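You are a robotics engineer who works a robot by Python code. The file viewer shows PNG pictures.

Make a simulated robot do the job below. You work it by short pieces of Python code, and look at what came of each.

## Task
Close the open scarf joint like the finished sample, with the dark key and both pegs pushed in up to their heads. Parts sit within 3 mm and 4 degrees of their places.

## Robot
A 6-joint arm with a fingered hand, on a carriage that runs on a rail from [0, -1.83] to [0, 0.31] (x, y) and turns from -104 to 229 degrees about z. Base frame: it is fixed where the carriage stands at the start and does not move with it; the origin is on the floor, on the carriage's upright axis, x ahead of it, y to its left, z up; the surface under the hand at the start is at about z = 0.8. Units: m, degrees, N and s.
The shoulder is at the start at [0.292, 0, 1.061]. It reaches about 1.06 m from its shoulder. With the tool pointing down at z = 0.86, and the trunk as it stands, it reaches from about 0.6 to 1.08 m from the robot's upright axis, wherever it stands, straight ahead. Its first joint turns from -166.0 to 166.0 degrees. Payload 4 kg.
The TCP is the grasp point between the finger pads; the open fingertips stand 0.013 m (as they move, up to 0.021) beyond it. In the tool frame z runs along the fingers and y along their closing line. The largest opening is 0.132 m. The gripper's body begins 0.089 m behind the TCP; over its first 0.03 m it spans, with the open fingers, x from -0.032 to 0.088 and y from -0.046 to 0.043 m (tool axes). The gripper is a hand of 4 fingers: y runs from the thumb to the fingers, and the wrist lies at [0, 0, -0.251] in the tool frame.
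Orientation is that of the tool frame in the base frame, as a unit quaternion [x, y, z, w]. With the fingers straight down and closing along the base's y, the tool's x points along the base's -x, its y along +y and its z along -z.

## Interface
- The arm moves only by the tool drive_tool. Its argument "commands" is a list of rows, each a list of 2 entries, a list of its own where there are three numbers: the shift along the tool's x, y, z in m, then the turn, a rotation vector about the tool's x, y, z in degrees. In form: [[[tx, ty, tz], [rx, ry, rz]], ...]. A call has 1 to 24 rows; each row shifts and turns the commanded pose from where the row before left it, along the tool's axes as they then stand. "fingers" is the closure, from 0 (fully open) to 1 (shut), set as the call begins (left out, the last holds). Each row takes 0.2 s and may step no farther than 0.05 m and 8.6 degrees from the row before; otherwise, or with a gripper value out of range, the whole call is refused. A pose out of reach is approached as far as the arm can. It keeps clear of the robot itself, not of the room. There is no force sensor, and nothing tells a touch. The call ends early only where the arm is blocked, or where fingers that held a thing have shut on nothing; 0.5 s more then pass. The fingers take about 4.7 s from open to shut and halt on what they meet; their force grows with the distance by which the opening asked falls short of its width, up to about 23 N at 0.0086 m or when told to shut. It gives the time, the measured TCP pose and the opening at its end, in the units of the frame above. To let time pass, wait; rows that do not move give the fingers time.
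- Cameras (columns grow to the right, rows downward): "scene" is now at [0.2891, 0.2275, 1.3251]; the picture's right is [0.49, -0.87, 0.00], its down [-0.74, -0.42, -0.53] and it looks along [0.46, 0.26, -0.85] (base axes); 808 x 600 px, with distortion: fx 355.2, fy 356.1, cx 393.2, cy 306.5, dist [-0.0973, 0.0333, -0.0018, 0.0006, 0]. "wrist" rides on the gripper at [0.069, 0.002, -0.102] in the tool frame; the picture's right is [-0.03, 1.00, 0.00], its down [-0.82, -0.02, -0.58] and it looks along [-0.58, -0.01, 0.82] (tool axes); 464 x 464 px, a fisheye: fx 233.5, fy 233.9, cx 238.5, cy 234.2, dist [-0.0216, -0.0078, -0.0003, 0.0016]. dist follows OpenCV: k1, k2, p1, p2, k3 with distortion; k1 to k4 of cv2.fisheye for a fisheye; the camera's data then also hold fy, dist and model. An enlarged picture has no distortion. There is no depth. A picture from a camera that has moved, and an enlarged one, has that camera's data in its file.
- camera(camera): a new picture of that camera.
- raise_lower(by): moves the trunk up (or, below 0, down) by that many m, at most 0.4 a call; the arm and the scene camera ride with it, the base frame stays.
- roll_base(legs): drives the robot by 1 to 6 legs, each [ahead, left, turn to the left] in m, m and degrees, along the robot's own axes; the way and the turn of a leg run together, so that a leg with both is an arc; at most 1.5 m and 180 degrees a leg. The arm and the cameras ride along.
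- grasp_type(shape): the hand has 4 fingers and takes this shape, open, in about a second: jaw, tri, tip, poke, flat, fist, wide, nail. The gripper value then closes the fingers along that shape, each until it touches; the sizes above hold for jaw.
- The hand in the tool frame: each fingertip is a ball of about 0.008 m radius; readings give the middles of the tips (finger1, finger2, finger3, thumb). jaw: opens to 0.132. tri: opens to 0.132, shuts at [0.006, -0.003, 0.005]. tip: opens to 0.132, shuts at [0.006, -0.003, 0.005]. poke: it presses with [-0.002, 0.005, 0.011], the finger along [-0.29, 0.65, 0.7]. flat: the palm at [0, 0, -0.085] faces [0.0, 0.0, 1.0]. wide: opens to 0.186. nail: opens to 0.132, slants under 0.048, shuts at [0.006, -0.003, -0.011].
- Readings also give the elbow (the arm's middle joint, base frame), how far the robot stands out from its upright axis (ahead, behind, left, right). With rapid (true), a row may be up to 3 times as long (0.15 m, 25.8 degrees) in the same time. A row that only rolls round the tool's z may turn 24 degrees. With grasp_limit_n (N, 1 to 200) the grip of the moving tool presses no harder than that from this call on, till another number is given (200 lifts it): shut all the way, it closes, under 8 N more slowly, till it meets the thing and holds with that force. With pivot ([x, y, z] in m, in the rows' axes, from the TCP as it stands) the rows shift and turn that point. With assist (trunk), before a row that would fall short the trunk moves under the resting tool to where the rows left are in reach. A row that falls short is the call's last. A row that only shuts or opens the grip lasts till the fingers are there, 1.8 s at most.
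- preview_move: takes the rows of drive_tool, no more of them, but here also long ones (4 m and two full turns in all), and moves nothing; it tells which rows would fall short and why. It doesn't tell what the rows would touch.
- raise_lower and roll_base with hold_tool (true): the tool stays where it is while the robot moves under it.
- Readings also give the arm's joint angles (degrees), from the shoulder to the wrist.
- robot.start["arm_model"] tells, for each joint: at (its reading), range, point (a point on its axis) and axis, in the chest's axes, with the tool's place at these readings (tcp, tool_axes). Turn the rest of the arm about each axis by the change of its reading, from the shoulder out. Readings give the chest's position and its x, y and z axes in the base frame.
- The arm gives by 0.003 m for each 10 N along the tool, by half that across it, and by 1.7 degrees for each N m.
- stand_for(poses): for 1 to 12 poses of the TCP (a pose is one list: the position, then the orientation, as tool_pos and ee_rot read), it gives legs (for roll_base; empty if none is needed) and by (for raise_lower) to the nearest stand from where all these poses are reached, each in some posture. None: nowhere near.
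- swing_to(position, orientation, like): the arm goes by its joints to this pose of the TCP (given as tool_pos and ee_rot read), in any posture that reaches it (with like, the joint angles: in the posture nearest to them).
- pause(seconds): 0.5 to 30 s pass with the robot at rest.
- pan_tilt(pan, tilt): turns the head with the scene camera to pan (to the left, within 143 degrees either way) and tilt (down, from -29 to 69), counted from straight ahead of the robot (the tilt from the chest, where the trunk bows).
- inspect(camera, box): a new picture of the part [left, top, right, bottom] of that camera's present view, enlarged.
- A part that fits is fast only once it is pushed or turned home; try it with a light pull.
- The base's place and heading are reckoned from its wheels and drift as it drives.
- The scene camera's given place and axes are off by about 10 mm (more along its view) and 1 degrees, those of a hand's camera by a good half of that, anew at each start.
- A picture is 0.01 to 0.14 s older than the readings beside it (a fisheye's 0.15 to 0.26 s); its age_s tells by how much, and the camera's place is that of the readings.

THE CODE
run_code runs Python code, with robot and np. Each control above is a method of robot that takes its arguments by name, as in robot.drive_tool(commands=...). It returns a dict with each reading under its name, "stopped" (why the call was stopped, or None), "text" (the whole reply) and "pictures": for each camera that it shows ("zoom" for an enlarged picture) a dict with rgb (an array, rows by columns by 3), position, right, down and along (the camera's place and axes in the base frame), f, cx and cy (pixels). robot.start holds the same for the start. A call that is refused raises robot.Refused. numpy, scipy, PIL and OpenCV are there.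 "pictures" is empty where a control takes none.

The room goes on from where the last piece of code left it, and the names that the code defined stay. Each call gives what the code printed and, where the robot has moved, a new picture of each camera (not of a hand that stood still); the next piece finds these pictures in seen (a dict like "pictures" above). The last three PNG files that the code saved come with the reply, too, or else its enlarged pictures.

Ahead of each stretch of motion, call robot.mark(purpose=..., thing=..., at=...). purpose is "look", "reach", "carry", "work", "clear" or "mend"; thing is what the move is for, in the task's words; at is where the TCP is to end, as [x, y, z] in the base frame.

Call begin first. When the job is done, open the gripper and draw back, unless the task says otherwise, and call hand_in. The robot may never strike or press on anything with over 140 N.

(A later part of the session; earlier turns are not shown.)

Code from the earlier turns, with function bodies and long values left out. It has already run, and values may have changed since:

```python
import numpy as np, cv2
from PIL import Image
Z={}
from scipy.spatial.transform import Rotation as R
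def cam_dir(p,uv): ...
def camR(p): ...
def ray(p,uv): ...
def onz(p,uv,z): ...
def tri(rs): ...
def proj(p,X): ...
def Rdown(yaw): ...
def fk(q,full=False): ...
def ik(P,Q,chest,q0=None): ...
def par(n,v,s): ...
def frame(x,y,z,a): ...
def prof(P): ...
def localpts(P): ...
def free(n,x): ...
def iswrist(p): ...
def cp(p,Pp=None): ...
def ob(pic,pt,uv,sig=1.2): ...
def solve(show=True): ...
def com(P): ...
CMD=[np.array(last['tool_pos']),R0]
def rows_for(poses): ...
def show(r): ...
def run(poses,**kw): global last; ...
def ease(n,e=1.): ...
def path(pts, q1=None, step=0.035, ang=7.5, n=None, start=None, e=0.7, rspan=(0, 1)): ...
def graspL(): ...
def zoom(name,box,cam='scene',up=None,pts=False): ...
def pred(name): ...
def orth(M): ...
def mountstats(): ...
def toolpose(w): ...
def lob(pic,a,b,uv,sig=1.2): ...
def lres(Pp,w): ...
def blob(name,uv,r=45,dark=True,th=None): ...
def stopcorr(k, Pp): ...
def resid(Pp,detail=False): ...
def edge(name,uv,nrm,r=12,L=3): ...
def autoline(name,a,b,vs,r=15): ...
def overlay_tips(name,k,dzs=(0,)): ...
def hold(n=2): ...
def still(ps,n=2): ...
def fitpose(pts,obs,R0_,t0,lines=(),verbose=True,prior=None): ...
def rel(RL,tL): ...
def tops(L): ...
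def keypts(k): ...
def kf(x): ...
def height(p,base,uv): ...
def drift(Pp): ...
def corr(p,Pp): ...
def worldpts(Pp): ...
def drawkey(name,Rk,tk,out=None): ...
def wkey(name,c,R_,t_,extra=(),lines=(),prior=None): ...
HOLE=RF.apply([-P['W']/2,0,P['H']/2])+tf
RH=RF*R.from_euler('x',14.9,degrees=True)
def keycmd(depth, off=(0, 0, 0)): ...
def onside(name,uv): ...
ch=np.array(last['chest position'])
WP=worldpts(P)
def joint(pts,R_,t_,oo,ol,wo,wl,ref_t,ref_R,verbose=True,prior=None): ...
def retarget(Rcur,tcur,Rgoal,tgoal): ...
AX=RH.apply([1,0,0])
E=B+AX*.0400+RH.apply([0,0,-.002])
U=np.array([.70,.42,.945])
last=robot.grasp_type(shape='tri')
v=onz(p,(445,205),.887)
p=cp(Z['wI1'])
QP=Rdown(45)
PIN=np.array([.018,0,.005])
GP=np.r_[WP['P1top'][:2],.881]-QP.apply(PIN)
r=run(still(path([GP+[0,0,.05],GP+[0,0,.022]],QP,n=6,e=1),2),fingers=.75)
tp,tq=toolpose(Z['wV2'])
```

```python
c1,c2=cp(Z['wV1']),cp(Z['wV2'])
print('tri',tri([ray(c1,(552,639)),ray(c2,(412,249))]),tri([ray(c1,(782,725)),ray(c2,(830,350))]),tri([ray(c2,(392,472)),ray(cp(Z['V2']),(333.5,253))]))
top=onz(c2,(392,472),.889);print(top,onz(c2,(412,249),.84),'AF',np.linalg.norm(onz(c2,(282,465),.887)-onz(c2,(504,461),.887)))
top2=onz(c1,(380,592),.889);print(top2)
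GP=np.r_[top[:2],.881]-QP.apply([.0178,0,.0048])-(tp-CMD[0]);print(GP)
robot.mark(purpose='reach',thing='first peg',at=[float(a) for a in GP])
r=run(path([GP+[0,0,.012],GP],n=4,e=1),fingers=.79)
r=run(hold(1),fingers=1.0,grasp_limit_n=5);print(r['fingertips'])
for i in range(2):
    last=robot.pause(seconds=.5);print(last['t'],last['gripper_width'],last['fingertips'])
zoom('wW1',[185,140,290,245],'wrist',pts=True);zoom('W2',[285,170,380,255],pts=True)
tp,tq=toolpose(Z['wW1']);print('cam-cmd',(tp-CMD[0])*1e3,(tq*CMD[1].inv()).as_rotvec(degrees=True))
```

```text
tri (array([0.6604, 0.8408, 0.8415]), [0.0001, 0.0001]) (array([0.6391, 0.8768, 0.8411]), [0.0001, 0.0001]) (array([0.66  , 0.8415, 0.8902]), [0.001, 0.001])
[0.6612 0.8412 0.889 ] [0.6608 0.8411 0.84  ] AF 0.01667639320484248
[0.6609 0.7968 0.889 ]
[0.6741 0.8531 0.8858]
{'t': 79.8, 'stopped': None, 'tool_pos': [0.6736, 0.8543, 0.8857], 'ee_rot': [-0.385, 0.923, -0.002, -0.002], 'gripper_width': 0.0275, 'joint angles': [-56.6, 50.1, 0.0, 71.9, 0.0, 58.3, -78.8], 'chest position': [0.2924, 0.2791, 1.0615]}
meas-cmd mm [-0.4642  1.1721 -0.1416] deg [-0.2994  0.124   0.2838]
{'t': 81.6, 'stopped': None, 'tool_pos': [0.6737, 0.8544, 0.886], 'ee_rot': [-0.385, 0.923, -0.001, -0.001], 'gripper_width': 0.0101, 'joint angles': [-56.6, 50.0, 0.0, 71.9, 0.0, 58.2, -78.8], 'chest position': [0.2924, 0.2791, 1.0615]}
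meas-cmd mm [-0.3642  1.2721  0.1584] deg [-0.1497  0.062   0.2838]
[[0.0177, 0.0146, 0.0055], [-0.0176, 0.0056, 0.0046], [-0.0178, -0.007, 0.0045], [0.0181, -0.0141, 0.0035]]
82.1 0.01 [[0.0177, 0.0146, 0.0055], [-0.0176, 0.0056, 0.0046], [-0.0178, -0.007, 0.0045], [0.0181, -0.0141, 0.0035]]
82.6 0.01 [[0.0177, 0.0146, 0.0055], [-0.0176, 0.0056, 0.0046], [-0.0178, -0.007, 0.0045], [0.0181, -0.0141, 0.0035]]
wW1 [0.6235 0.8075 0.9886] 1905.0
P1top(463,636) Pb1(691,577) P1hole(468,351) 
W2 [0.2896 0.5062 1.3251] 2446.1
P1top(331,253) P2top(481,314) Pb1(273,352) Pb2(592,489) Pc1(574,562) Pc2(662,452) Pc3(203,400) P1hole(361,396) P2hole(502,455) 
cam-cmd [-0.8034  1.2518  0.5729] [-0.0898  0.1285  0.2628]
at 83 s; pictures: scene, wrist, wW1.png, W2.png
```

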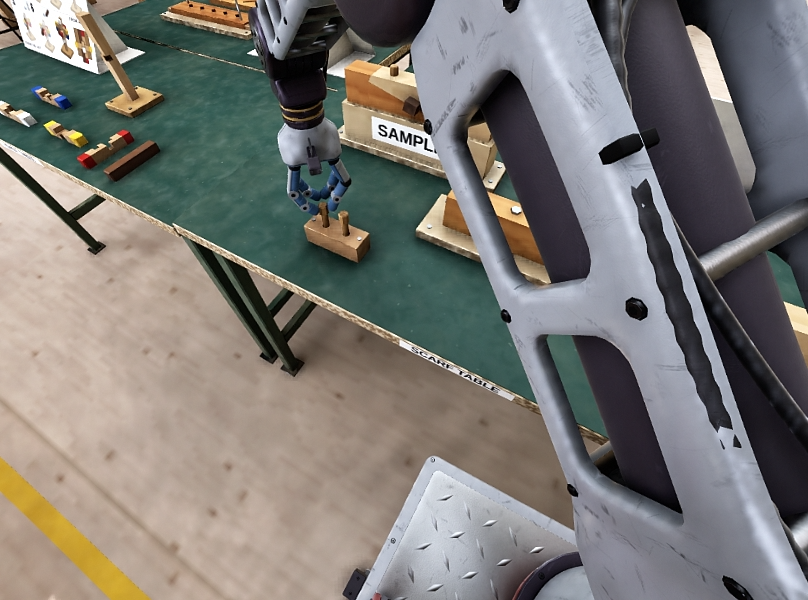

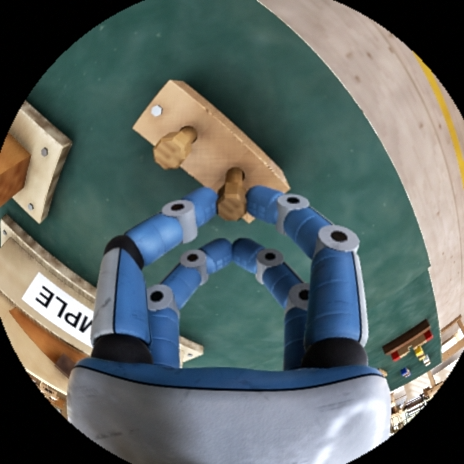

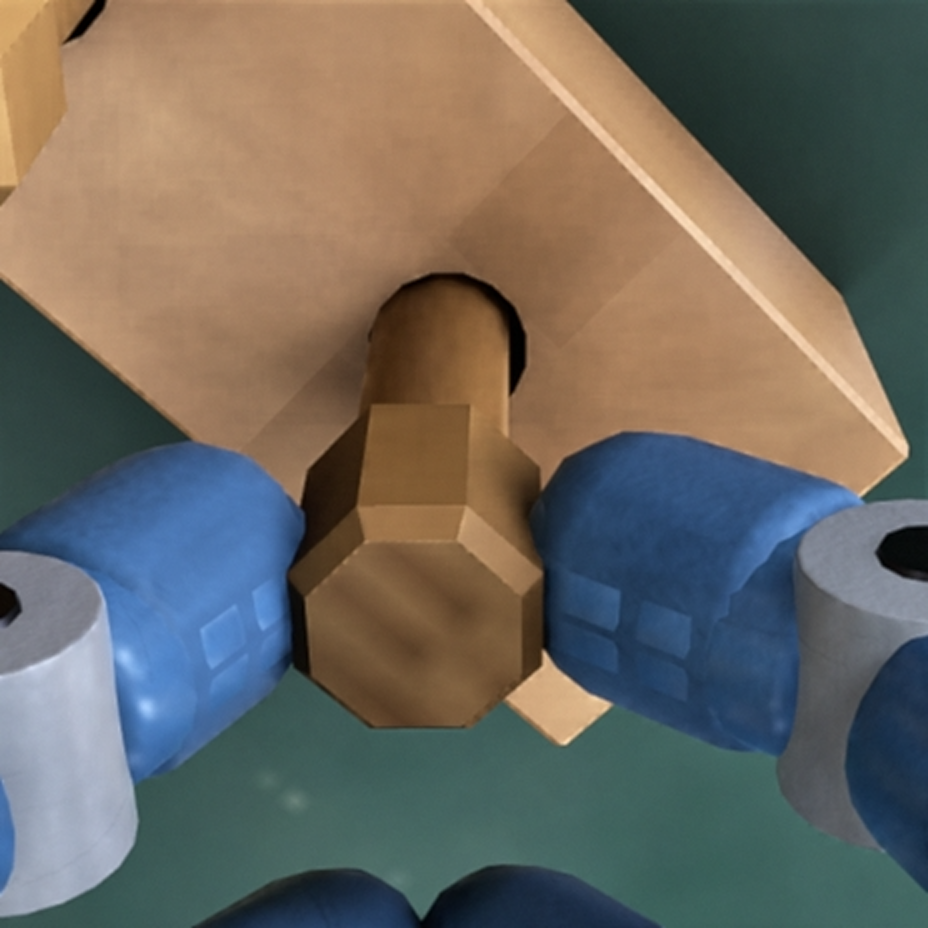

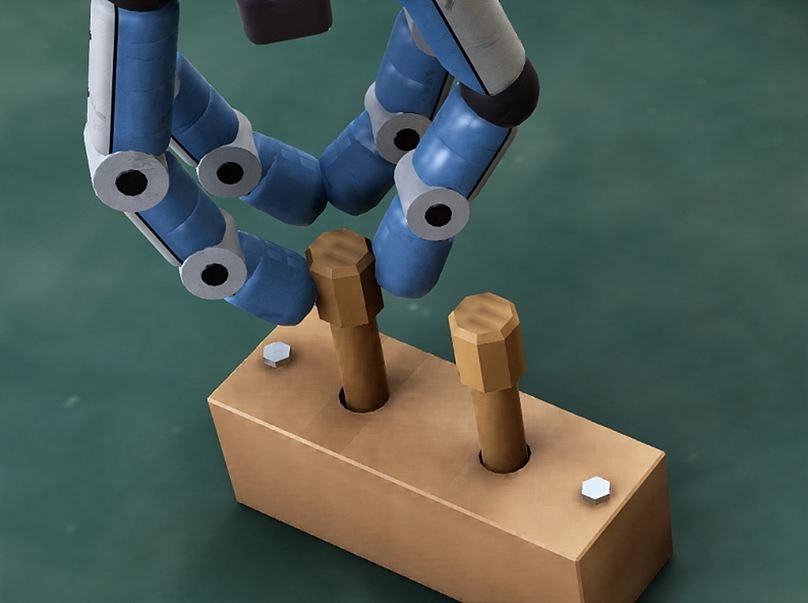

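```python
HP=np.r_[WP['Jh2'][:2],.986-.0048]-QP.apply([.0178,0,.0048]);print(HP,ik(HP,QP,ch,last['joint angles']))
robot.mark(purpose='carry',thing='first peg',at=[float(a) for a in HP])
def pegcarry(HP,n):
    g=CMD[0].copy();up=[(g+[0,0,z],QP) for z in[.004,.011,.019,.028,.038,.051,.068]]
    C=np.array([up[-1][0],g+[0,0,.16],g+[0,0,.14],HP+[0,0,.03],HP+[0,0,.04],HP])
    from scipy.special import comb
    t=np.linspace(0,1,400);Bz=sum(comb(5,i)*(t**i*(1-t)**(5-i))[:,None]*C[i] for i in range(6));S=np.r_[0,np.cumsum(np.linalg.norm(np.diff(Bz,axis=0),axis=1))]
    k=np.arange(1,n+1);v=np.minimum(np.minimum(1,.4+.13*k),.19*(n+1-k)-.08);s=np.cumsum(v)/v.sum()*S[-1]
    return up,[(np.array([np.interp(a,S,Bz[:,i]) for i in range(3)]),QP) for a in s]
up,cr=pegcarry(HP,17)
X=np.array([p for p,q in up+cr]);print(np.round(X,3),np.linalg.norm(np.diff(X,axis=0),axis=1).max())
if np.linalg.norm(np.diff(X,axis=0),axis=1).max()<.05:
    r=run(up+cr);last=robot.pause(seconds=.5);print(last['fingertips'])
    zoom('wX1',[185,140,290,245],'wrist',pts=True);zoom('X2',[630,195,730,285],pts=True)
    tp,tq=toolpose(Z['wX1']);print('cam-cmd',(tp-CMD[0])*1e3,(tq*CMD[1].inv()).as_rotvec(degrees=True))
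```

```text
[0.8234 0.3111 0.986 ] (array([  -3.5,   23.9,    0. ,  103.3,    0. ,   52.8, -131.5]), 0.0)
[[0.674 0.853 0.89 ]
 [0.674 0.853 0.897]
 [0.674 0.853 0.905]
 [0.674 0.853 0.914]
 [0.674 0.853 0.924]
 [0.674 0.853 0.937]
 [0.674 0.853 0.954]
 [0.674 0.852 0.978]
 [0.679 0.837 1.003]
 [0.688 0.803 1.015]
 [0.699 0.763 1.02 ]
 [0.711 0.718 1.022]
 [0.724 0.674 1.023]
 [0.736 0.629 1.023]
 [0.748 0.585 1.022]
 [0.76  0.54  1.022]
 [0.773 0.495 1.021]
 [0.785 0.451 1.019]
 [0.797 0.406 1.017]
 [0.808 0.368 1.014]
 [0.816 0.338 1.01 ]
 [0.822 0.317 1.003]
 [0.823 0.311 0.991]
 [0.823 0.311 0.986]] 0.04620734941225468
{'t': 87.9, 'stopped': None, 'tool_pos': [0.8226, 0.3128, 0.9868], 'ee_rot': [-0.385, 0.923, -0.001, -0.002], 'gripper_width': 0.01, 'joint angles': [-3.7, 23.7, 0.0, 103.4, -0.2, 52.9, -131.6], 'chest position': [0.2924, 0.2791, 1.0615]}
meas-cmd mm [-0.7821  1.6767  0.8   ] deg [-0.1936  0.1679  0.2838]
[[0.0177, 0.0146, 0.0055], [-0.0176, 0.0056, 0.0046], [-0.0178, -0.007, 0.0045], [0.0181, -0.0141, 0.0035]]
wX1 [0.7726 0.2653 1.0891] 1905.0
Fstb_n(872,228) Fstb_f(598,477) Fstt_n(870,243) Fstt_f(582,505) Fh2(444,72) Jstt_f(690,577) Jstb_f(679,609) Jh2(438,175) 
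X2 [0.2896 0.5062 1.3251] 2225.2
Fh2(129,584) Jh2(238,478) 
cam-cmd [-0.9233  0.9966  0.9349] [-0.1586  0.0407  0.3344]
at 88 s; pictures: scene, wrist, wX1.png, X2.png
```

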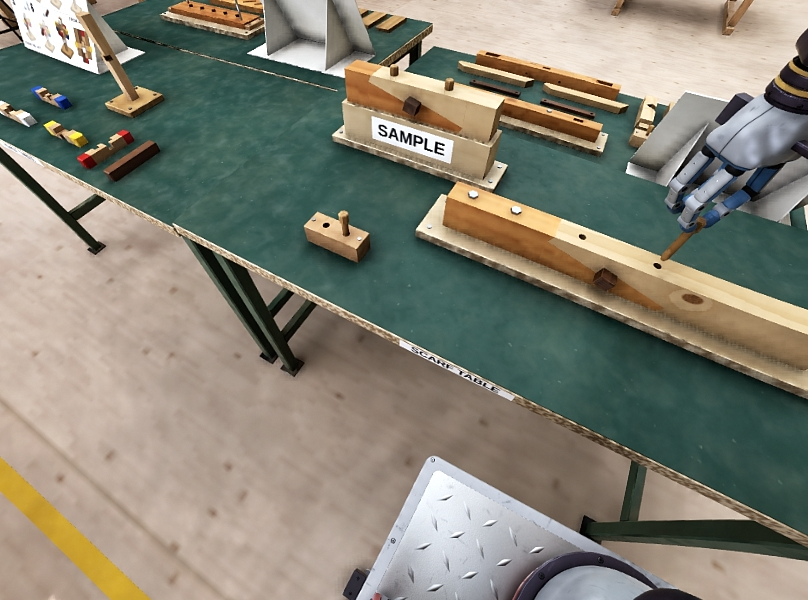

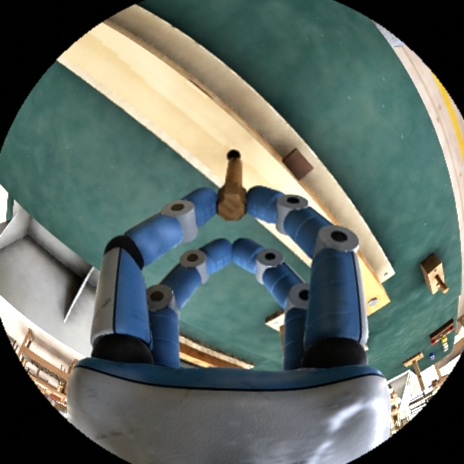

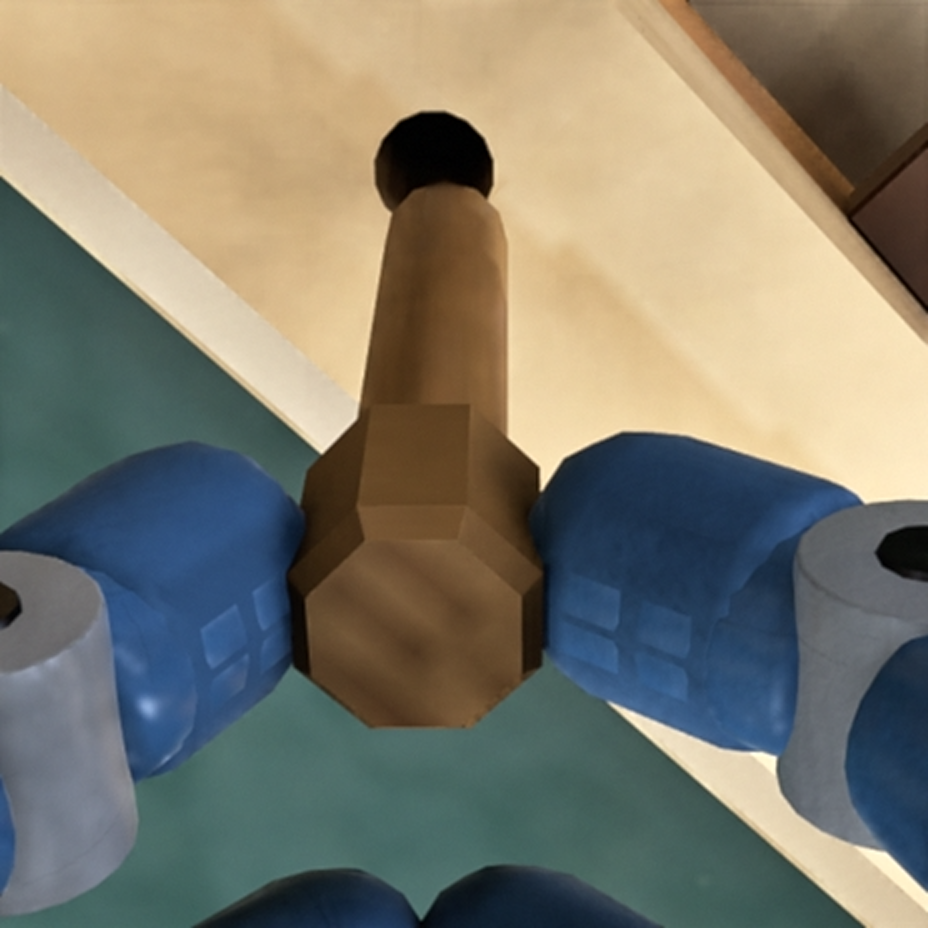

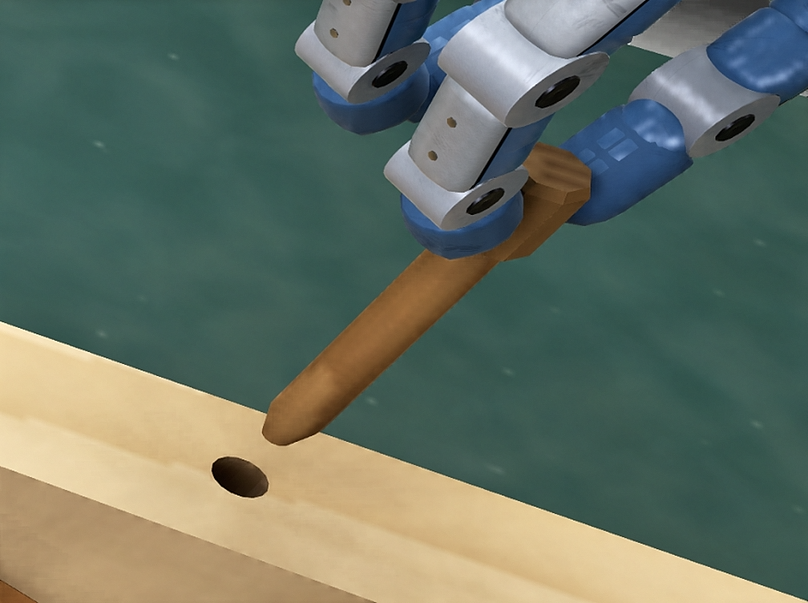

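```python
def axisplane(name,hole_uv,Hw,left,right,nrm,r=5):
    p=cp(Z[name]);sh=Hw-onz(p,hole_uv,Hw[2]);o=p['position']+sh;ns=[]
    for a,b in(left,right):
        E=np.array([edge(name,np.array(a)+(np.array(b)-np.array(a))*t,nrm,r,1)[0] for t in np.linspace(0,1,15)])
        D=np.array([camR(p)@cam_dir(p,e) for e in E]);n=np.linalg.svd(D)[2][-1];res=D@n*p['f'];keep=abs(res)<max(.6,2*res.std());n=np.linalg.svd(D[keep])[2][-1]
        if ns and n@ns[0]<0: n=-n
        ns.append(n);print(name,'edge rms',round(float((D[keep]@n).std()*p['f']),2),end=' ')
    n=ns[0]+ns[1];print('shift',sh*1e3);return o,n/np.linalg.norm(n),ns
def pegaxis(planes,Hw):
    d=np.cross(planes[0][1],planes[1][1]);d/=d[2]
    A=np.array([planes[0][1],planes[1][1],[0,0,1]]);x=np.linalg.solve(A,[planes[0][1]@planes[0][0],planes[1][1]@planes[1][0],Hw[2]])
    print('axis offset at top of beam mm',(x-Hw)*1e3,'lean deg',np.degrees(d[:2]),'dia',[round(abs((x+d*.04-o)@(ns[0]-ns[1]))*1e3,2) for o,n,ns in planes]);return x,d/np.linalg.norm(d)
Hw=WP['Jh2']
pl=[axisplane('wX1',(434,169),Hw,[(386,245),(361,400)],[(508,250),(508,420)],[1,0]),axisplane('X2',blob('X2',(240,477),40)[0],Hw,[(283,391),(418,257)],[(328,425),(490,270)],[1,1])]
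x,d=pegaxis(pl,Hw)
def onaxis(name,uv,x,d,o):
    _,r_=ray(cp(Z[name]),uv);return tri([(o,r_),(x,d)])
print('top',onaxis('wX1',(416,635),x,d,pl[0][0]),'tip',onaxis('X2',(275,435),x,d,pl[1][0]))
```

```text
wX1 edge rms 0.11 wX1 edge rms 0.14 shift [0.15   0.7796 0.    ]
X2 edge rms 0.06 X2 edge rms 0.11 shift [-0.5647  0.3312  0.    ]
axis offset at top of beam mm [-1.114  1.598  0.   ] lean deg [ 0.5635 -0.4023] dia [np.float64(11.85), np.float64(11.94)]
top (array([0.8107, 0.2994, 0.9906]), [0.0, 0.0]) tip (array([0.8099, 0.3001, 0.9064]), [0.0001, 0.0001])
at 88 s; pictures: none, as the robot has not moved
```

```python
def pegtarget(x,d,Hw,ztop):
    D=R.align_vectors([[0,0,1]],[d])[0];hb=x+d*((ztop-.0183)-x[2])/d[2]
    return Hw+D.apply(CMD[0]-hb),D*CMD[1]
def headshift(a,b):
    A=cv2.cvtColor(Z[a]['rgb'],cv2.COLOR_RGB2GRAY)[480:735,300:535];Bm=cv2.cvtColor(Z[b]['rgb'],cv2.COLOR_RGB2GRAY)
    m=cv2.matchTemplate(Bm,A,cv2.TM_CCOEFF_NORMED);_,v,_,l=cv2.minMaxLoc(m);return np.array(l)-[300,480],v
PH,QH=pegtarget(x,d,Hw,.9906);print(PH)
robot.mark(purpose='work',thing='first peg',at=[float(a) for a in PH])
p1=path([PH+[0,0,.074]],QH,n=2,e=.3);p2=path([PH+[0,0,.040]],n=6,e=.3,start=p1[-1])
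r=run(still(p1+p2,1));print(r['fingertips'])
zoom('wY1',[185,140,290,245],'wrist');zoom('Y2',[630,205,730,295]);print(headshift('wX1','wY1'))
```

```text
[0.8236 0.3102 0.9045]
{'t': 90.4, 'stopped': None, 'tool_pos': [0.8236, 0.3116, 0.9453], 'ee_rot': [-0.381, 0.924, -0.005, 0.005], 'gripper_width': 0.01, 'joint angles': [-3.8, 26.6, 0.0, 106.1, -0.5, 46.7, -130.8], 'chest position': [0.2924, 0.2791, 1.0615]}
meas-cmd mm [0.0403 1.4061 0.7576] deg [ 0.0929 -0.1862 -0.1825]
[[0.0177, 0.0146, 0.0055], [-0.0176, 0.0056, 0.0046], [-0.0178, -0.007, 0.0045], [0.0181, -0.0141, 0.0035]]
wY1 [0.7711 0.264  1.0463] 1905.0
Y2 [0.2896 0.5062 1.3251] 2231.4
(array([0, 0]), 0.7578858733177185)
at 90 s; pictures: scene, wrist, wY1.png, Y2.png
```

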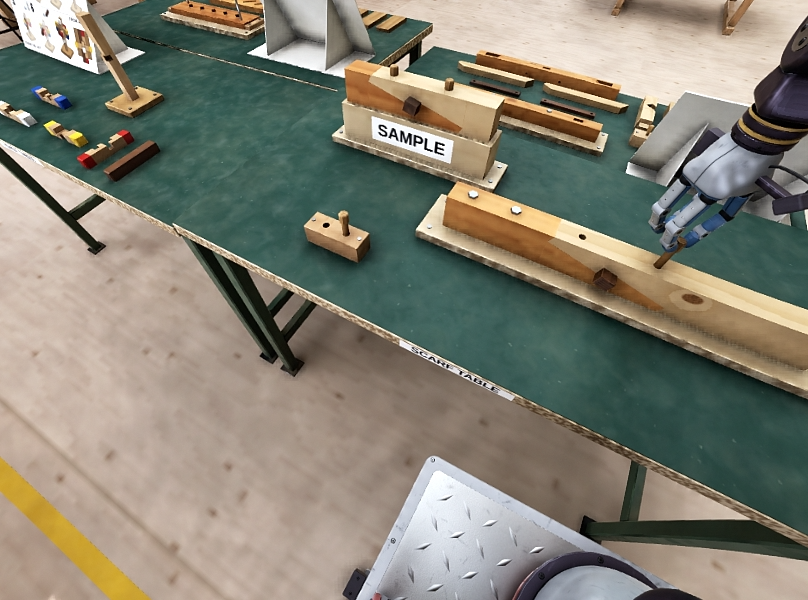

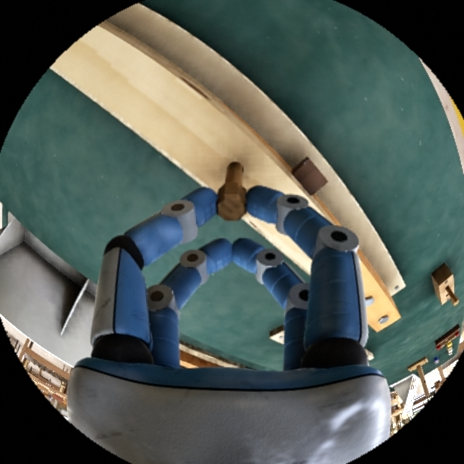

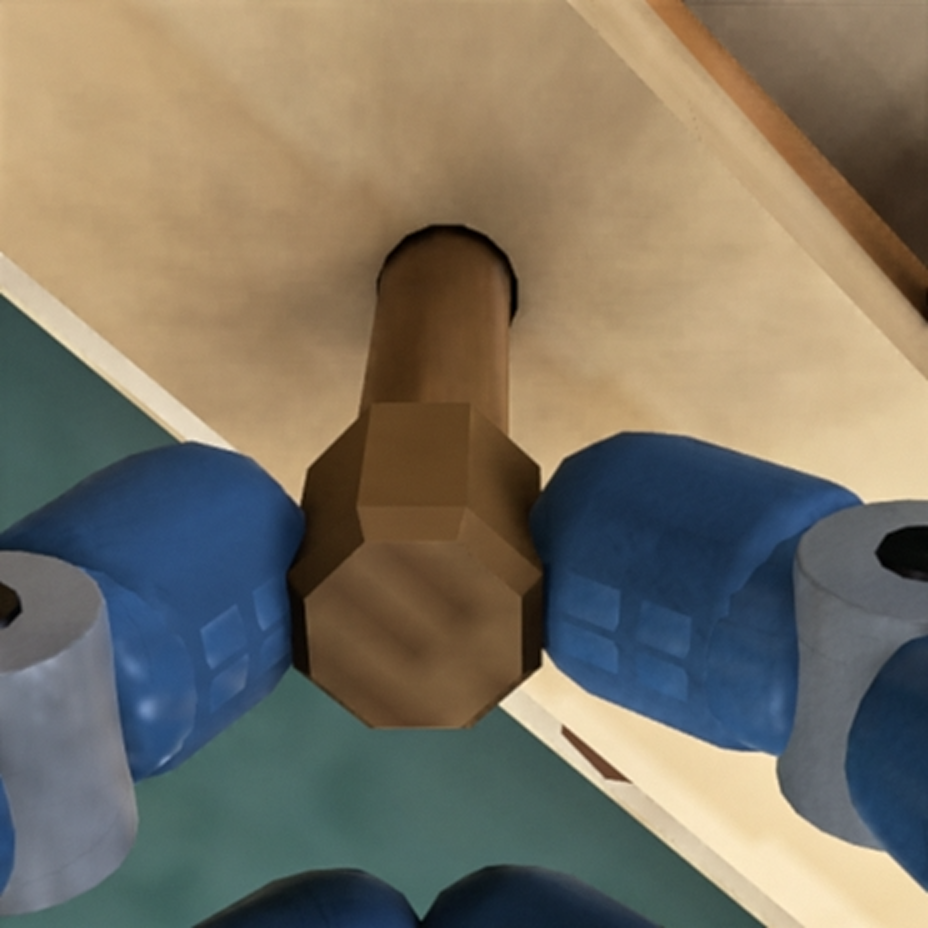

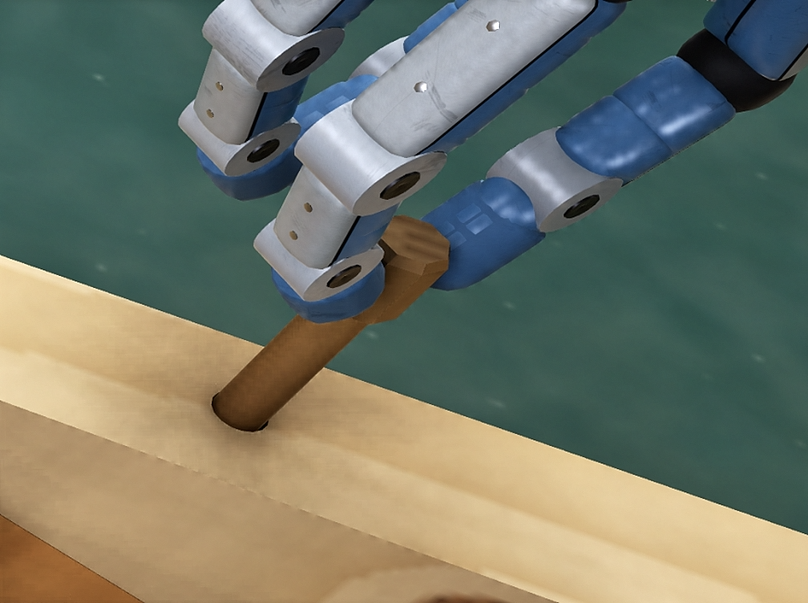

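```python
PH2=PH+QH.apply([.0002,.0003,0])+[0,0,-.001]
robot.mark(purpose='work',thing='first peg',at=[float(a) for a in PH2])
r=run(still(path([PH2],n=8,e=.5),2));print(r['fingertips'])
zoom('wZ1',[185,140,290,245],'wrist',pts=True);zoom('Z2',[620,220,710,300],pts=True);print(headshift('wX1','wZ1'))
tp,tq=toolpose(Z['wZ1']);print('cam-cmd',(tp-CMD[0])*1e3,(tq*CMD[1].inv()).as_rotvec(degrees=True))
def drawhead(name,Hs):
    p=cp(Z[name]);im=Z[name]['rgb'].copy()
    for Hw in Hs:
      for z,rad in[(0,.009),(.0163,.009)]:
        for a in np.radians(22.5+45*np.arange(8)):
            u=proj(p,Hw+[rad*np.cos(a),rad*np.sin(a),z])[0];cv2.circle(im,(int(round(u[0])),int(round(u[1]))),1,(255,0,0) if z==0 else (0,255,0),-1)
    Image.fromarray(im).save(name+'.png')
drawhead('wZ1',[Hw]);drawhead('Z2',[Hw])
```

```text
{'t': 92.5, 'stopped': None, 'tool_pos': [0.8235, 0.3119, 0.9042], 'ee_rot': [-0.381, 0.924, -0.005, 0.005], 'gripper_width': 0.01, 'joint angles': [-3.8, 30.0, 0.0, 107.8, -0.6, 41.5, -130.7], 'chest position': [0.2924, 0.2791, 1.0615]}
meas-cmd mm [0.2938 1.6354 0.6616] deg [ 0.0929 -0.1862 -0.1825]
[[0.0177, 0.0146, 0.0055], [-0.0176, 0.0056, 0.0046], [-0.0178, -0.007, 0.0045], [0.0181, -0.0141, 0.0035]]
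wZ1 [0.7715 0.2645 1.0072] 1905.0
Fstb_f(659,798) Fstt_f(640,860) Fh2(452,305) Jstt_f(779,923) Jh2(439,520) 
Z2 [0.2896 0.5062 1.3251] 2522.8
Fstt_f(35,277) Ftip_f(414,509) Ftoe_f(344,532) Fh2(213,470) Cdp31(732,588) Jroot_f(414,509) Jlip_f(344,532) Jh2(336,350) 
(array([1, 2]), 0.9200940728187561)
cam-cmd [-0.2359  0.2743  1.9416] [ 0.0431 -0.0814 -0.1479]
at 93 s; pictures: scene, wrist, wZ1.png, Z2.png
```

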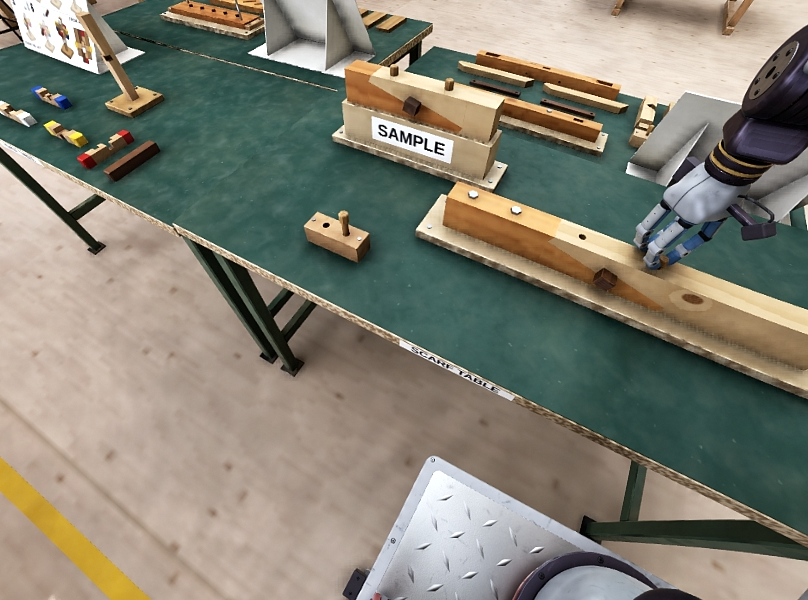

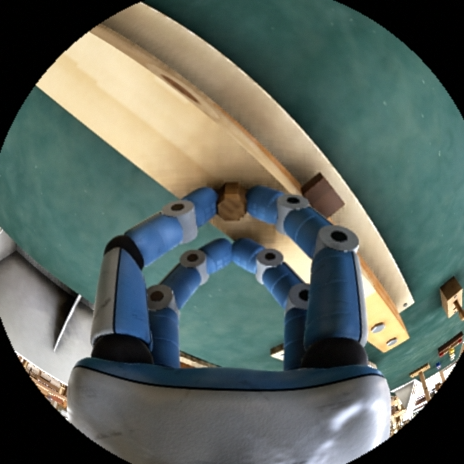

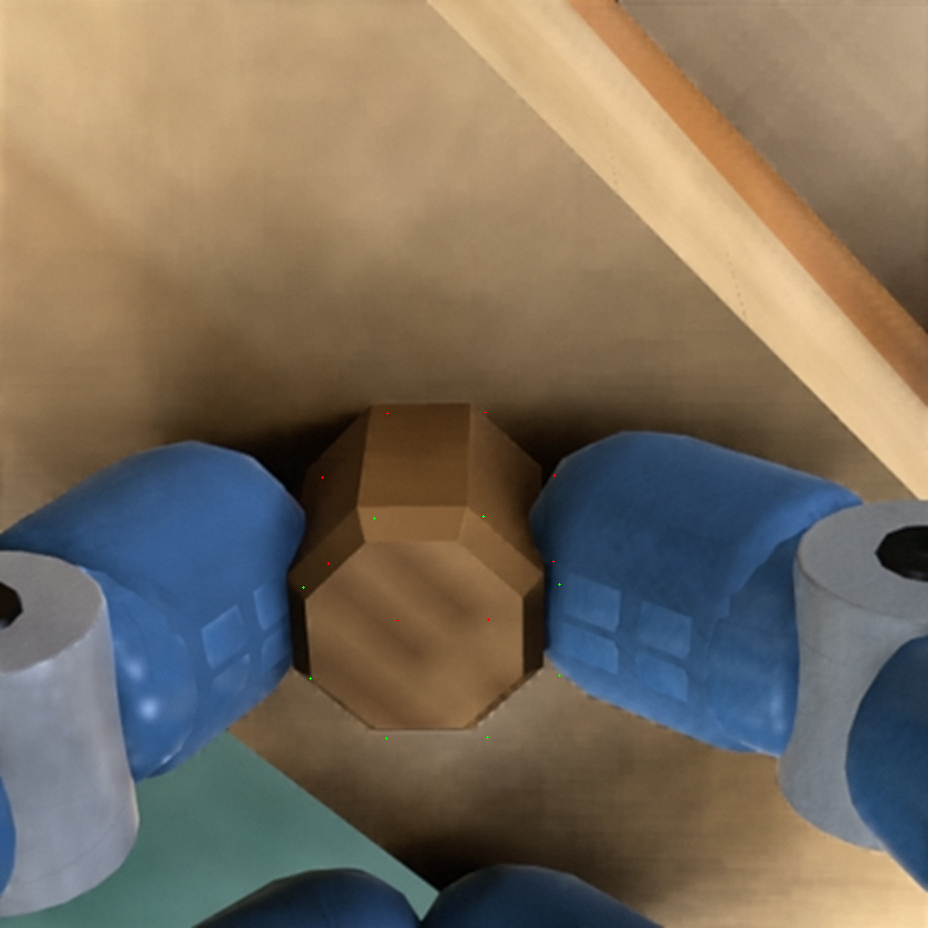

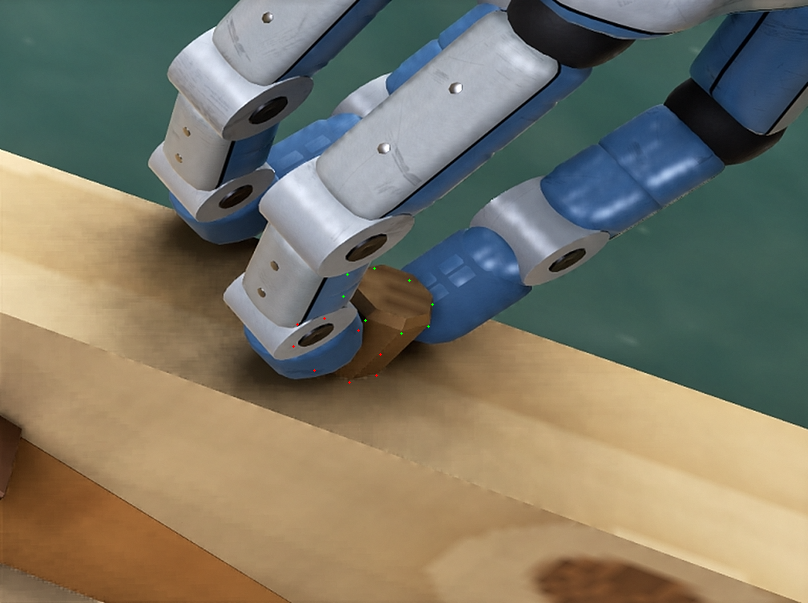

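```python
robot.mark(purpose='clear',thing='first peg',at=[float(a) for a in CMD[0]+[0,0,.04]])
r=run(hold(1),fingers=.76)
GP2=GP+[-.0005,-.0446,0]
robot.mark(purpose='reach',thing='second peg',at=[float(a) for a in GP2])
g=CMD[0].copy();up=[(g+[0,0,.006],QH),(g+[0,0,.022],QH)]
ps=up+path([g+[0,0,.10],g+[0,.03,.08],GP2+[0,0,.09],GP2+[0,0,.09],GP2+[0,0,.022]],QP,n=19,e=.8,start=up[-1])
X=np.array([p for p,q in ps]);print(np.round(X,3),np.linalg.norm(np.diff(X,axis=0),axis=1).max())
r=run(still(ps,3))
zoom('wa1',[185,140,290,245],'wrist',pts=True);zoom('a2',[295,180,390,265],pts=True)
tp,tq=toolpose(Z['wa1']);print('cam-cmd',(tp-CMD[0])*1e3,(tq*CMD[1].inv()).as_rotvec(degrees=True));print(r['fingertips'])
```

```text
{'t': 94.1, 'stopped': None, 'tool_pos': [0.8235, 0.3119, 0.9041], 'ee_rot': [-0.381, 0.924, -0.005, 0.005], 'gripper_width': 0.0311, 'joint angles': [-3.8, 30.0, 0.0, 107.8, -0.6, 41.5, -130.7], 'chest position': [0.2924, 0.2791, 1.0615]}
meas-cmd mm [0.2938 1.6354 0.5616] deg [ 0.0929 -0.1862 -0.1825]
[[0.823 0.31  0.91 ]
 [0.823 0.31  0.926]
 [0.823 0.311 0.935]
 [0.822 0.314 0.952]
 [0.818 0.33  0.967]
 [0.811 0.357 0.975]
 [0.803 0.388 0.979]
 [0.792 0.423 0.981]
 [0.781 0.461 0.981]
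 [0.769 0.5   0.981]
 [0.757 0.541 0.98 ]
 [0.744 0.582 0.978]
 [0.732 0.623 0.976]
 [0.72  0.662 0.974]
 [0.708 0.699 0.97 ]
 [0.697 0.734 0.966]
 [0.687 0.765 0.959]
 [0.679 0.79  0.95 ]
 [0.675 0.805 0.934]
 [0.674 0.808 0.918]
 [0.674 0.809 0.908]] 0.04299267482903075
{'t': 99.0, 'stopped': None, 'tool_pos': [0.6732, 0.8089, 0.909], 'ee_rot': [-0.383, 0.924, 0.0, 0.002], 'gripper_width': 0.0324, 'joint angles': [-54.5, 43.5, 0.0, 81.1, -0.2, 55.3, -80.5], 'chest position': [0.2924, 0.2791, 1.0615]}
meas-cmd mm [-0.3642  0.3721  1.1584] deg [ 0.0877 -0.2117  0.0282]
wa1 [0.623  0.7626 1.0087] 1905.0
P1top(859,836) P2top(465,494) Pb2(239,53) Pc2(23,164) P1hole(786,558) P2hole(474,265) 
a2 [0.2896 0.5062 1.3251] 2463.6
P1top(259,181) P2top(410,243) Pb1(201,281) Pb2(522,419) Pc1(504,492) Pc2(593,382) Pc3(130,329) Pc4(516,591) P1hole(290,325) P2hole(431,385) 
cam-cmd [ 0.2817  0.7439 -0.8871] [ 0.0147 -0.275  -0.1868]
[[0.0179, 0.0242, 0.0053], [-0.0177, 0.0237, 0.0049], [-0.0172, -0.024, 0.0054], [0.0177, -0.0241, 0.0054]]
at 99 s; pictures: scene, wrist, wa1.png, a2.png
```

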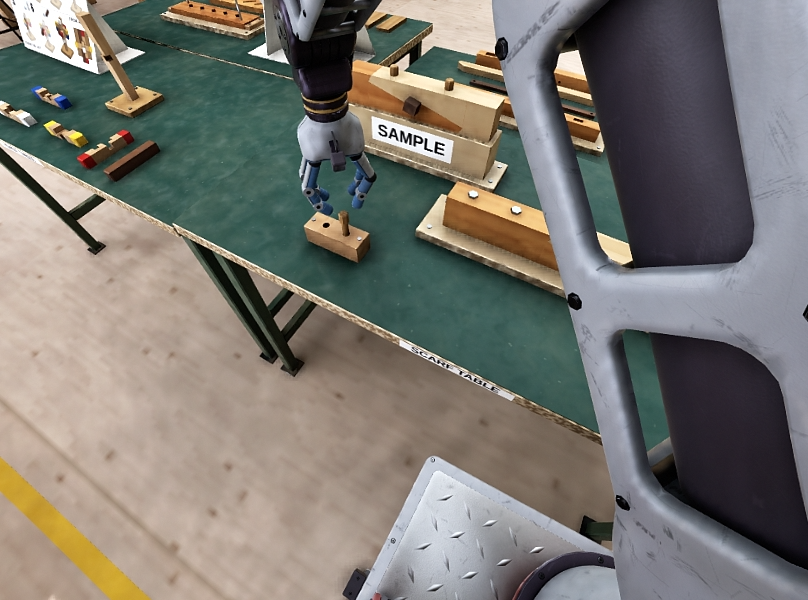

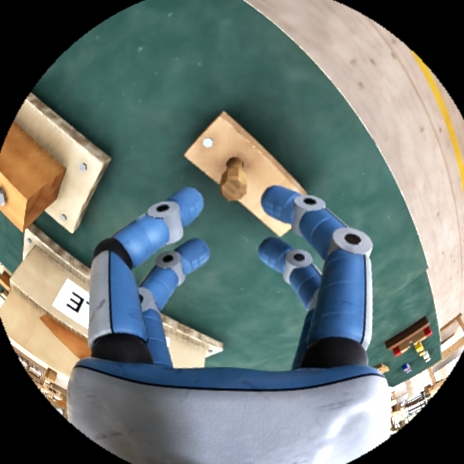

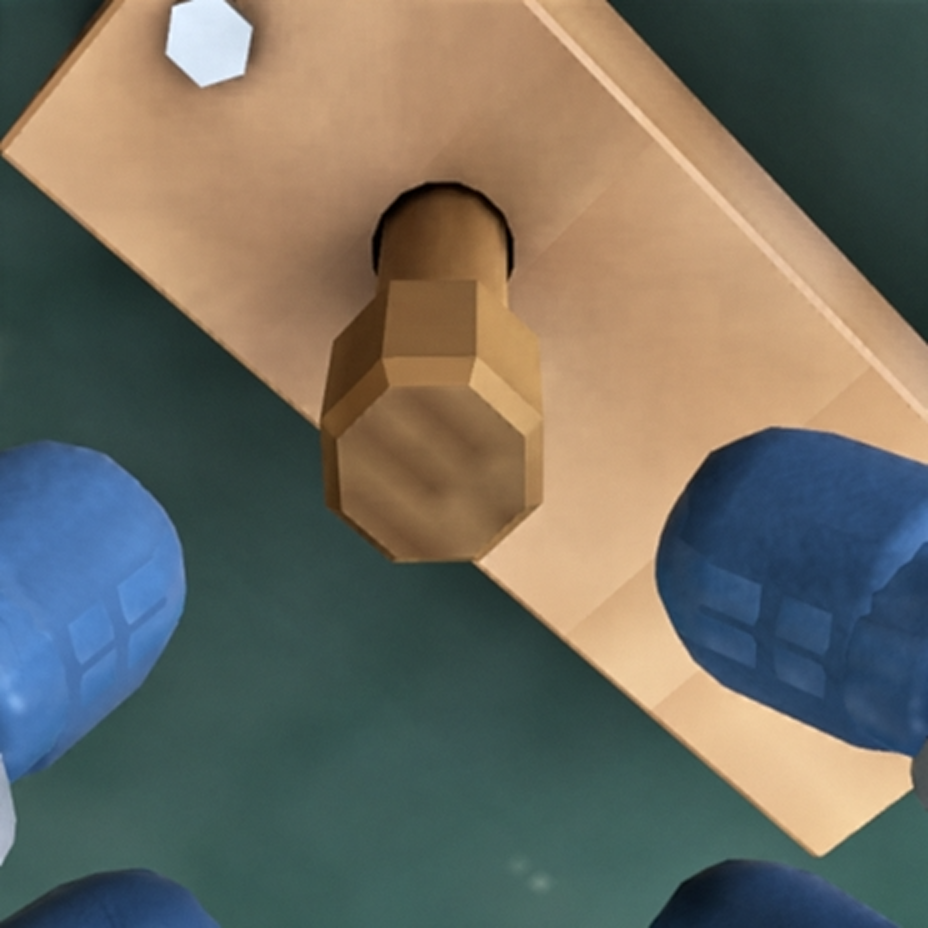

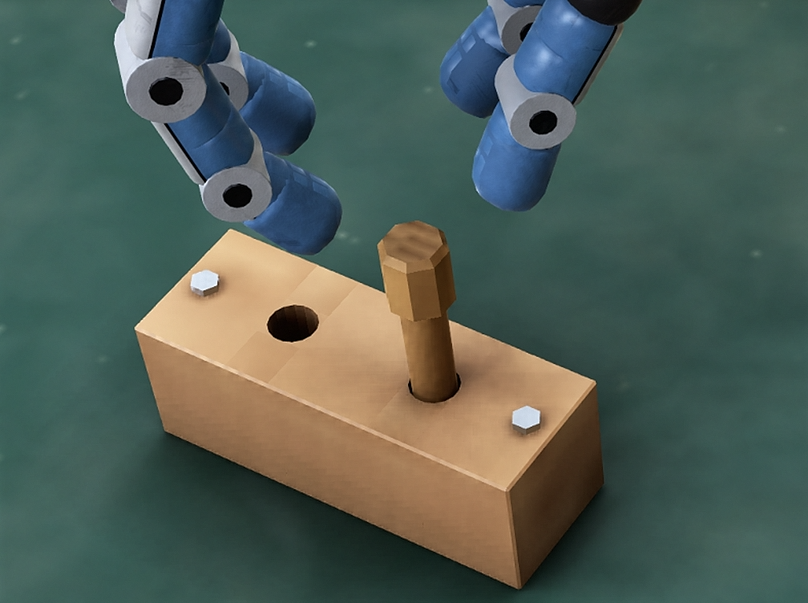

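```python
top=onz(cp(Z['wa1']),(432,473),.889);tt=tq.inv().apply(top-tp)
tpX,tqX=toolpose(Z['wW1']);th=tqX.inv().apply(onz(cp(Z['wW1']),(416,635),.8895)-tpX);print(tt,th)
dl=np.r_[(tt-th)[:2],0];GP3=GP2+QP.apply(dl);print(dl)
robot.mark(purpose='reach',thing='second peg',at=[float(a) for a in GP3])
r=run(path([GP3+[0,0,.012],GP3],n=4,e=1),fingers=.79)
r=run(hold(1),fingers=1.0,grasp_limit_n=5);print(r['fingertips'])
zoom('wb1',[185,140,290,245],'wrist');zoom('b2',[295,180,390,265])
```

```text
[ 0.0192 -0.0003  0.0179] [ 0.0175 -0.001  -0.003 ]
[0.0017 0.0007 0.    ]
{'t': 100.2, 'stopped': None, 'tool_pos': [0.6726, 0.8088, 0.887], 'ee_rot': [-0.383, 0.924, 0.0, 0.001], 'gripper_width': 0.0272, 'joint angles': [-54.6, 44.9, 0.0, 82.2, -0.2, 52.9, -80.4], 'chest position': [0.2924, 0.2791, 1.0615]}
meas-cmd mm [0.7368 0.971  1.1584] deg [ 0.0438 -0.1058  0.0282]
{'t': 102.2, 'stopped': None, 'tool_pos': [0.6726, 0.8088, 0.8869], 'ee_rot': [-0.383, 0.924, 0.0, 0.002], 'gripper_width': 0.0079, 'joint angles': [-54.6, 44.9, 0.0, 82.2, -0.2, 52.8, -80.4], 'chest position': [0.2924, 0.2791, 1.0615]}
meas-cmd mm [0.7368 0.971  1.0584] deg [ 0.0877 -0.2117  0.0282]
[[0.0182, 0.0153, 0.0042], [-0.018, 0.008, 0.005], [-0.0179, -0.0039, 0.005], [0.0174, -0.0141, 0.0047]]
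wb1 [0.6223 0.7623 0.9893] 1905.0
b2 [0.2896 0.5062 1.3251] 2463.6
at 102 s; pictures: scene, wrist, wb1.png, b2.png
```

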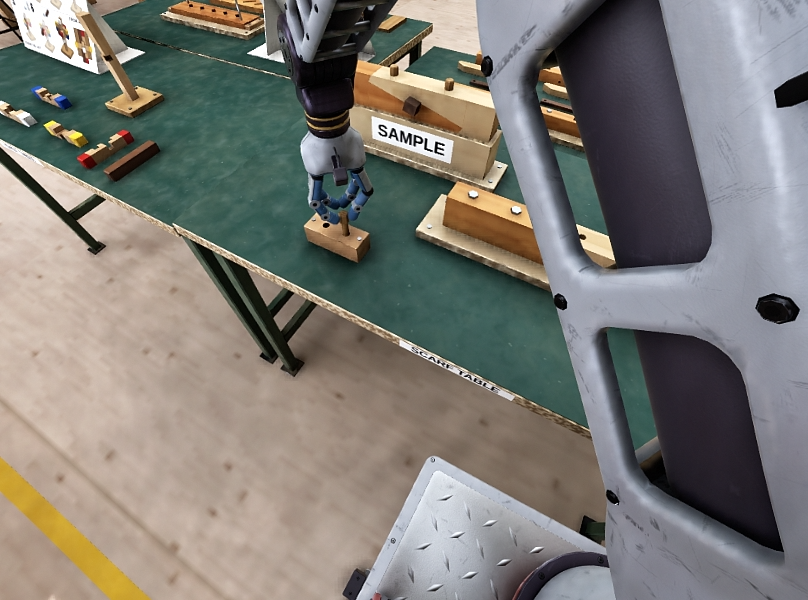

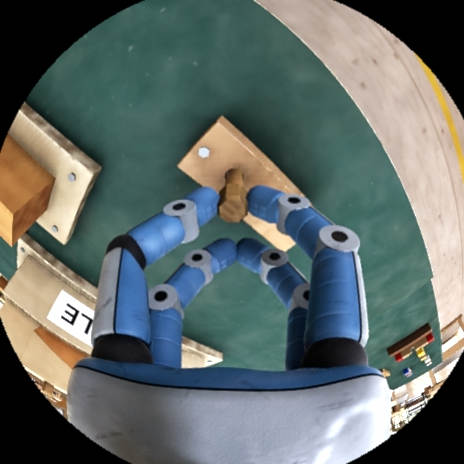

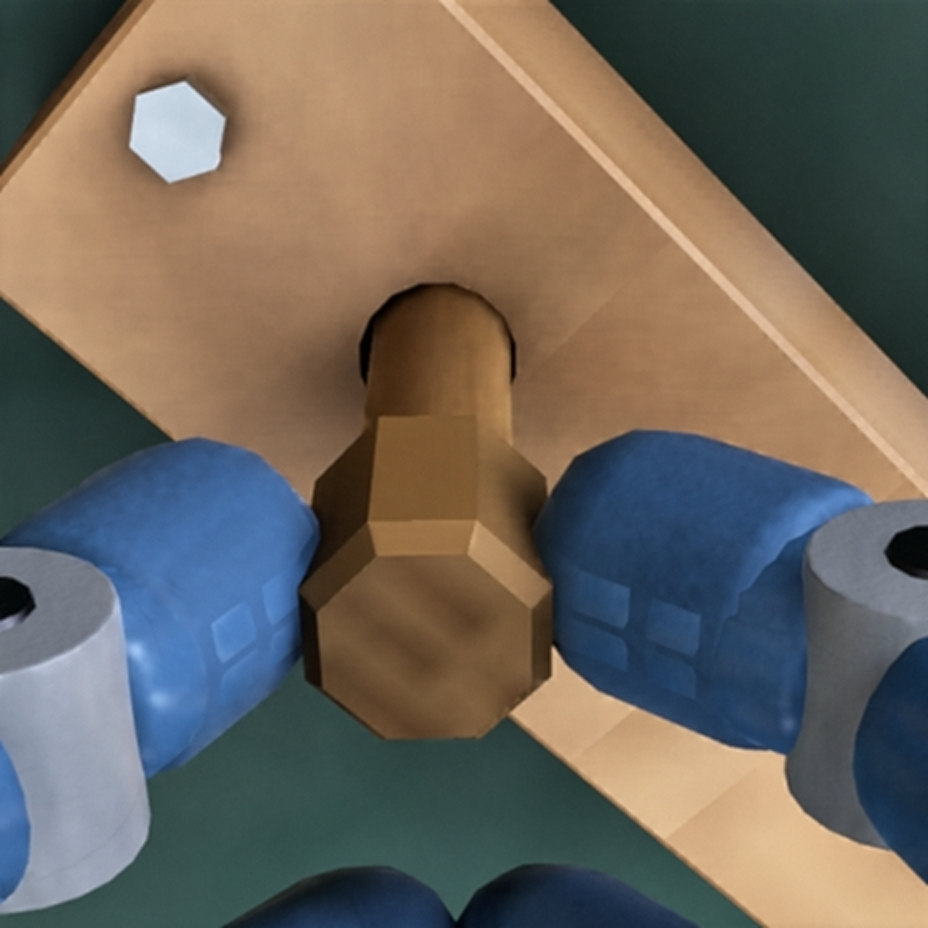

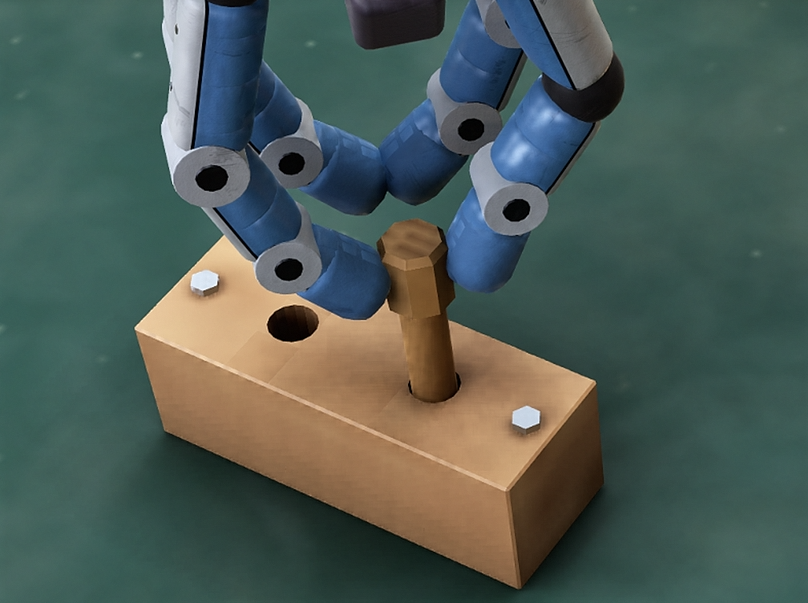

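```python
Hw1=WP['Jh1']
HP=np.r_[Hw1[:2],.986-.0048]-QP.apply([.0178,0,.0048])+[.0005,-.0015,0]
robot.mark(purpose='carry',thing='second peg',at=[float(a) for a in HP])
up,cr=pegcarry(HP,14)
X=np.array([p for p,q in up+cr]);mx=np.linalg.norm(np.diff(X,axis=0),axis=1).max();print(mx,np.round(X[7:],3))
if mx<.05:
    r=run(still(up+cr,3));print(r['fingertips'])
    zoom('wc1',[185,140,290,245],'wrist',pts=True);zoom('c2',[555,165,655,255],pts=True);zoom('c3',[620,225,700,295]);drawhead('c3',[Hw])
    tp,tq=toolpose(Z['wc1']);print('cam-cmd',(tp-CMD[0])*1e3,(tq*CMD[1].inv()).as_rotvec(degrees=True));print(headshift('wb1','wc1'))
```

```text
0.04474175561329352 [[0.672 0.807 0.978]
 [0.677 0.796 1.004]
 [0.689 0.766 1.017]
 [0.704 0.728 1.021]
 [0.721 0.686 1.023]
 [0.738 0.645 1.023]
 [0.755 0.603 1.022]
 [0.772 0.562 1.021]
 [0.788 0.521 1.018]
 [0.803 0.485 1.016]
 [0.814 0.457 1.011]
 [0.822 0.438 1.003]
 [0.824 0.434 0.991]
 [0.824 0.434 0.986]]
{'t': 107.1, 'stopped': None, 'tool_pos': [0.8235, 0.4339, 0.9872], 'ee_rot': [-0.383, 0.924, 0.0, -0.002], 'gripper_width': 0.0076, 'joint angles': [-16.4, 26.4, 0.0, 98.9, -0.1, 54.9, -118.7], 'chest position': [0.2924, 0.2791, 1.0615]}
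meas-cmd mm [-0.1661  0.1845  1.2   ] deg [-0.0877  0.2117  0.0282]
[[0.0182, 0.0153, 0.0042], [-0.018, 0.008, 0.005], [-0.0179, -0.0039, 0.005], [0.0174, -0.0141, 0.0047]]
wc1 [0.7732 0.3866 1.0896] 1905.0
Flip_n(889,288) Flip_f(568,578) Froot_n(905,287) Froot_f(601,560) Fh1(466,122) Jtoe_n(889,290) Jtoe_f(568,578) Jtip_n(904,288) Jtip_f(600,561) Jh1(464,191) 
c2 [0.2897 0.5062 1.3251] 2223.1
Flip_n(52,490) Flip_f(102,371) Froot_n(7,518) Froot_f(57,400) Fh1(192,556) Jtoe_n(52,489) Jtoe_f(102,370) Jtip_n(6,517) Jtip_f(57,400) Jstt_f(378,597) Jstb_f(424,564) Jh1(238,485) 
c3 [0.2897 0.5062 1.3251] 2888.0
cam-cmd [-0.5356 -0.7239  1.2747] [-0.2249  0.163  -0.0204]
(array([2, 0]), 0.8117547035217285)
at 107 s; pictures: scene, wrist, wc1.png, c2.png, c3.png
```

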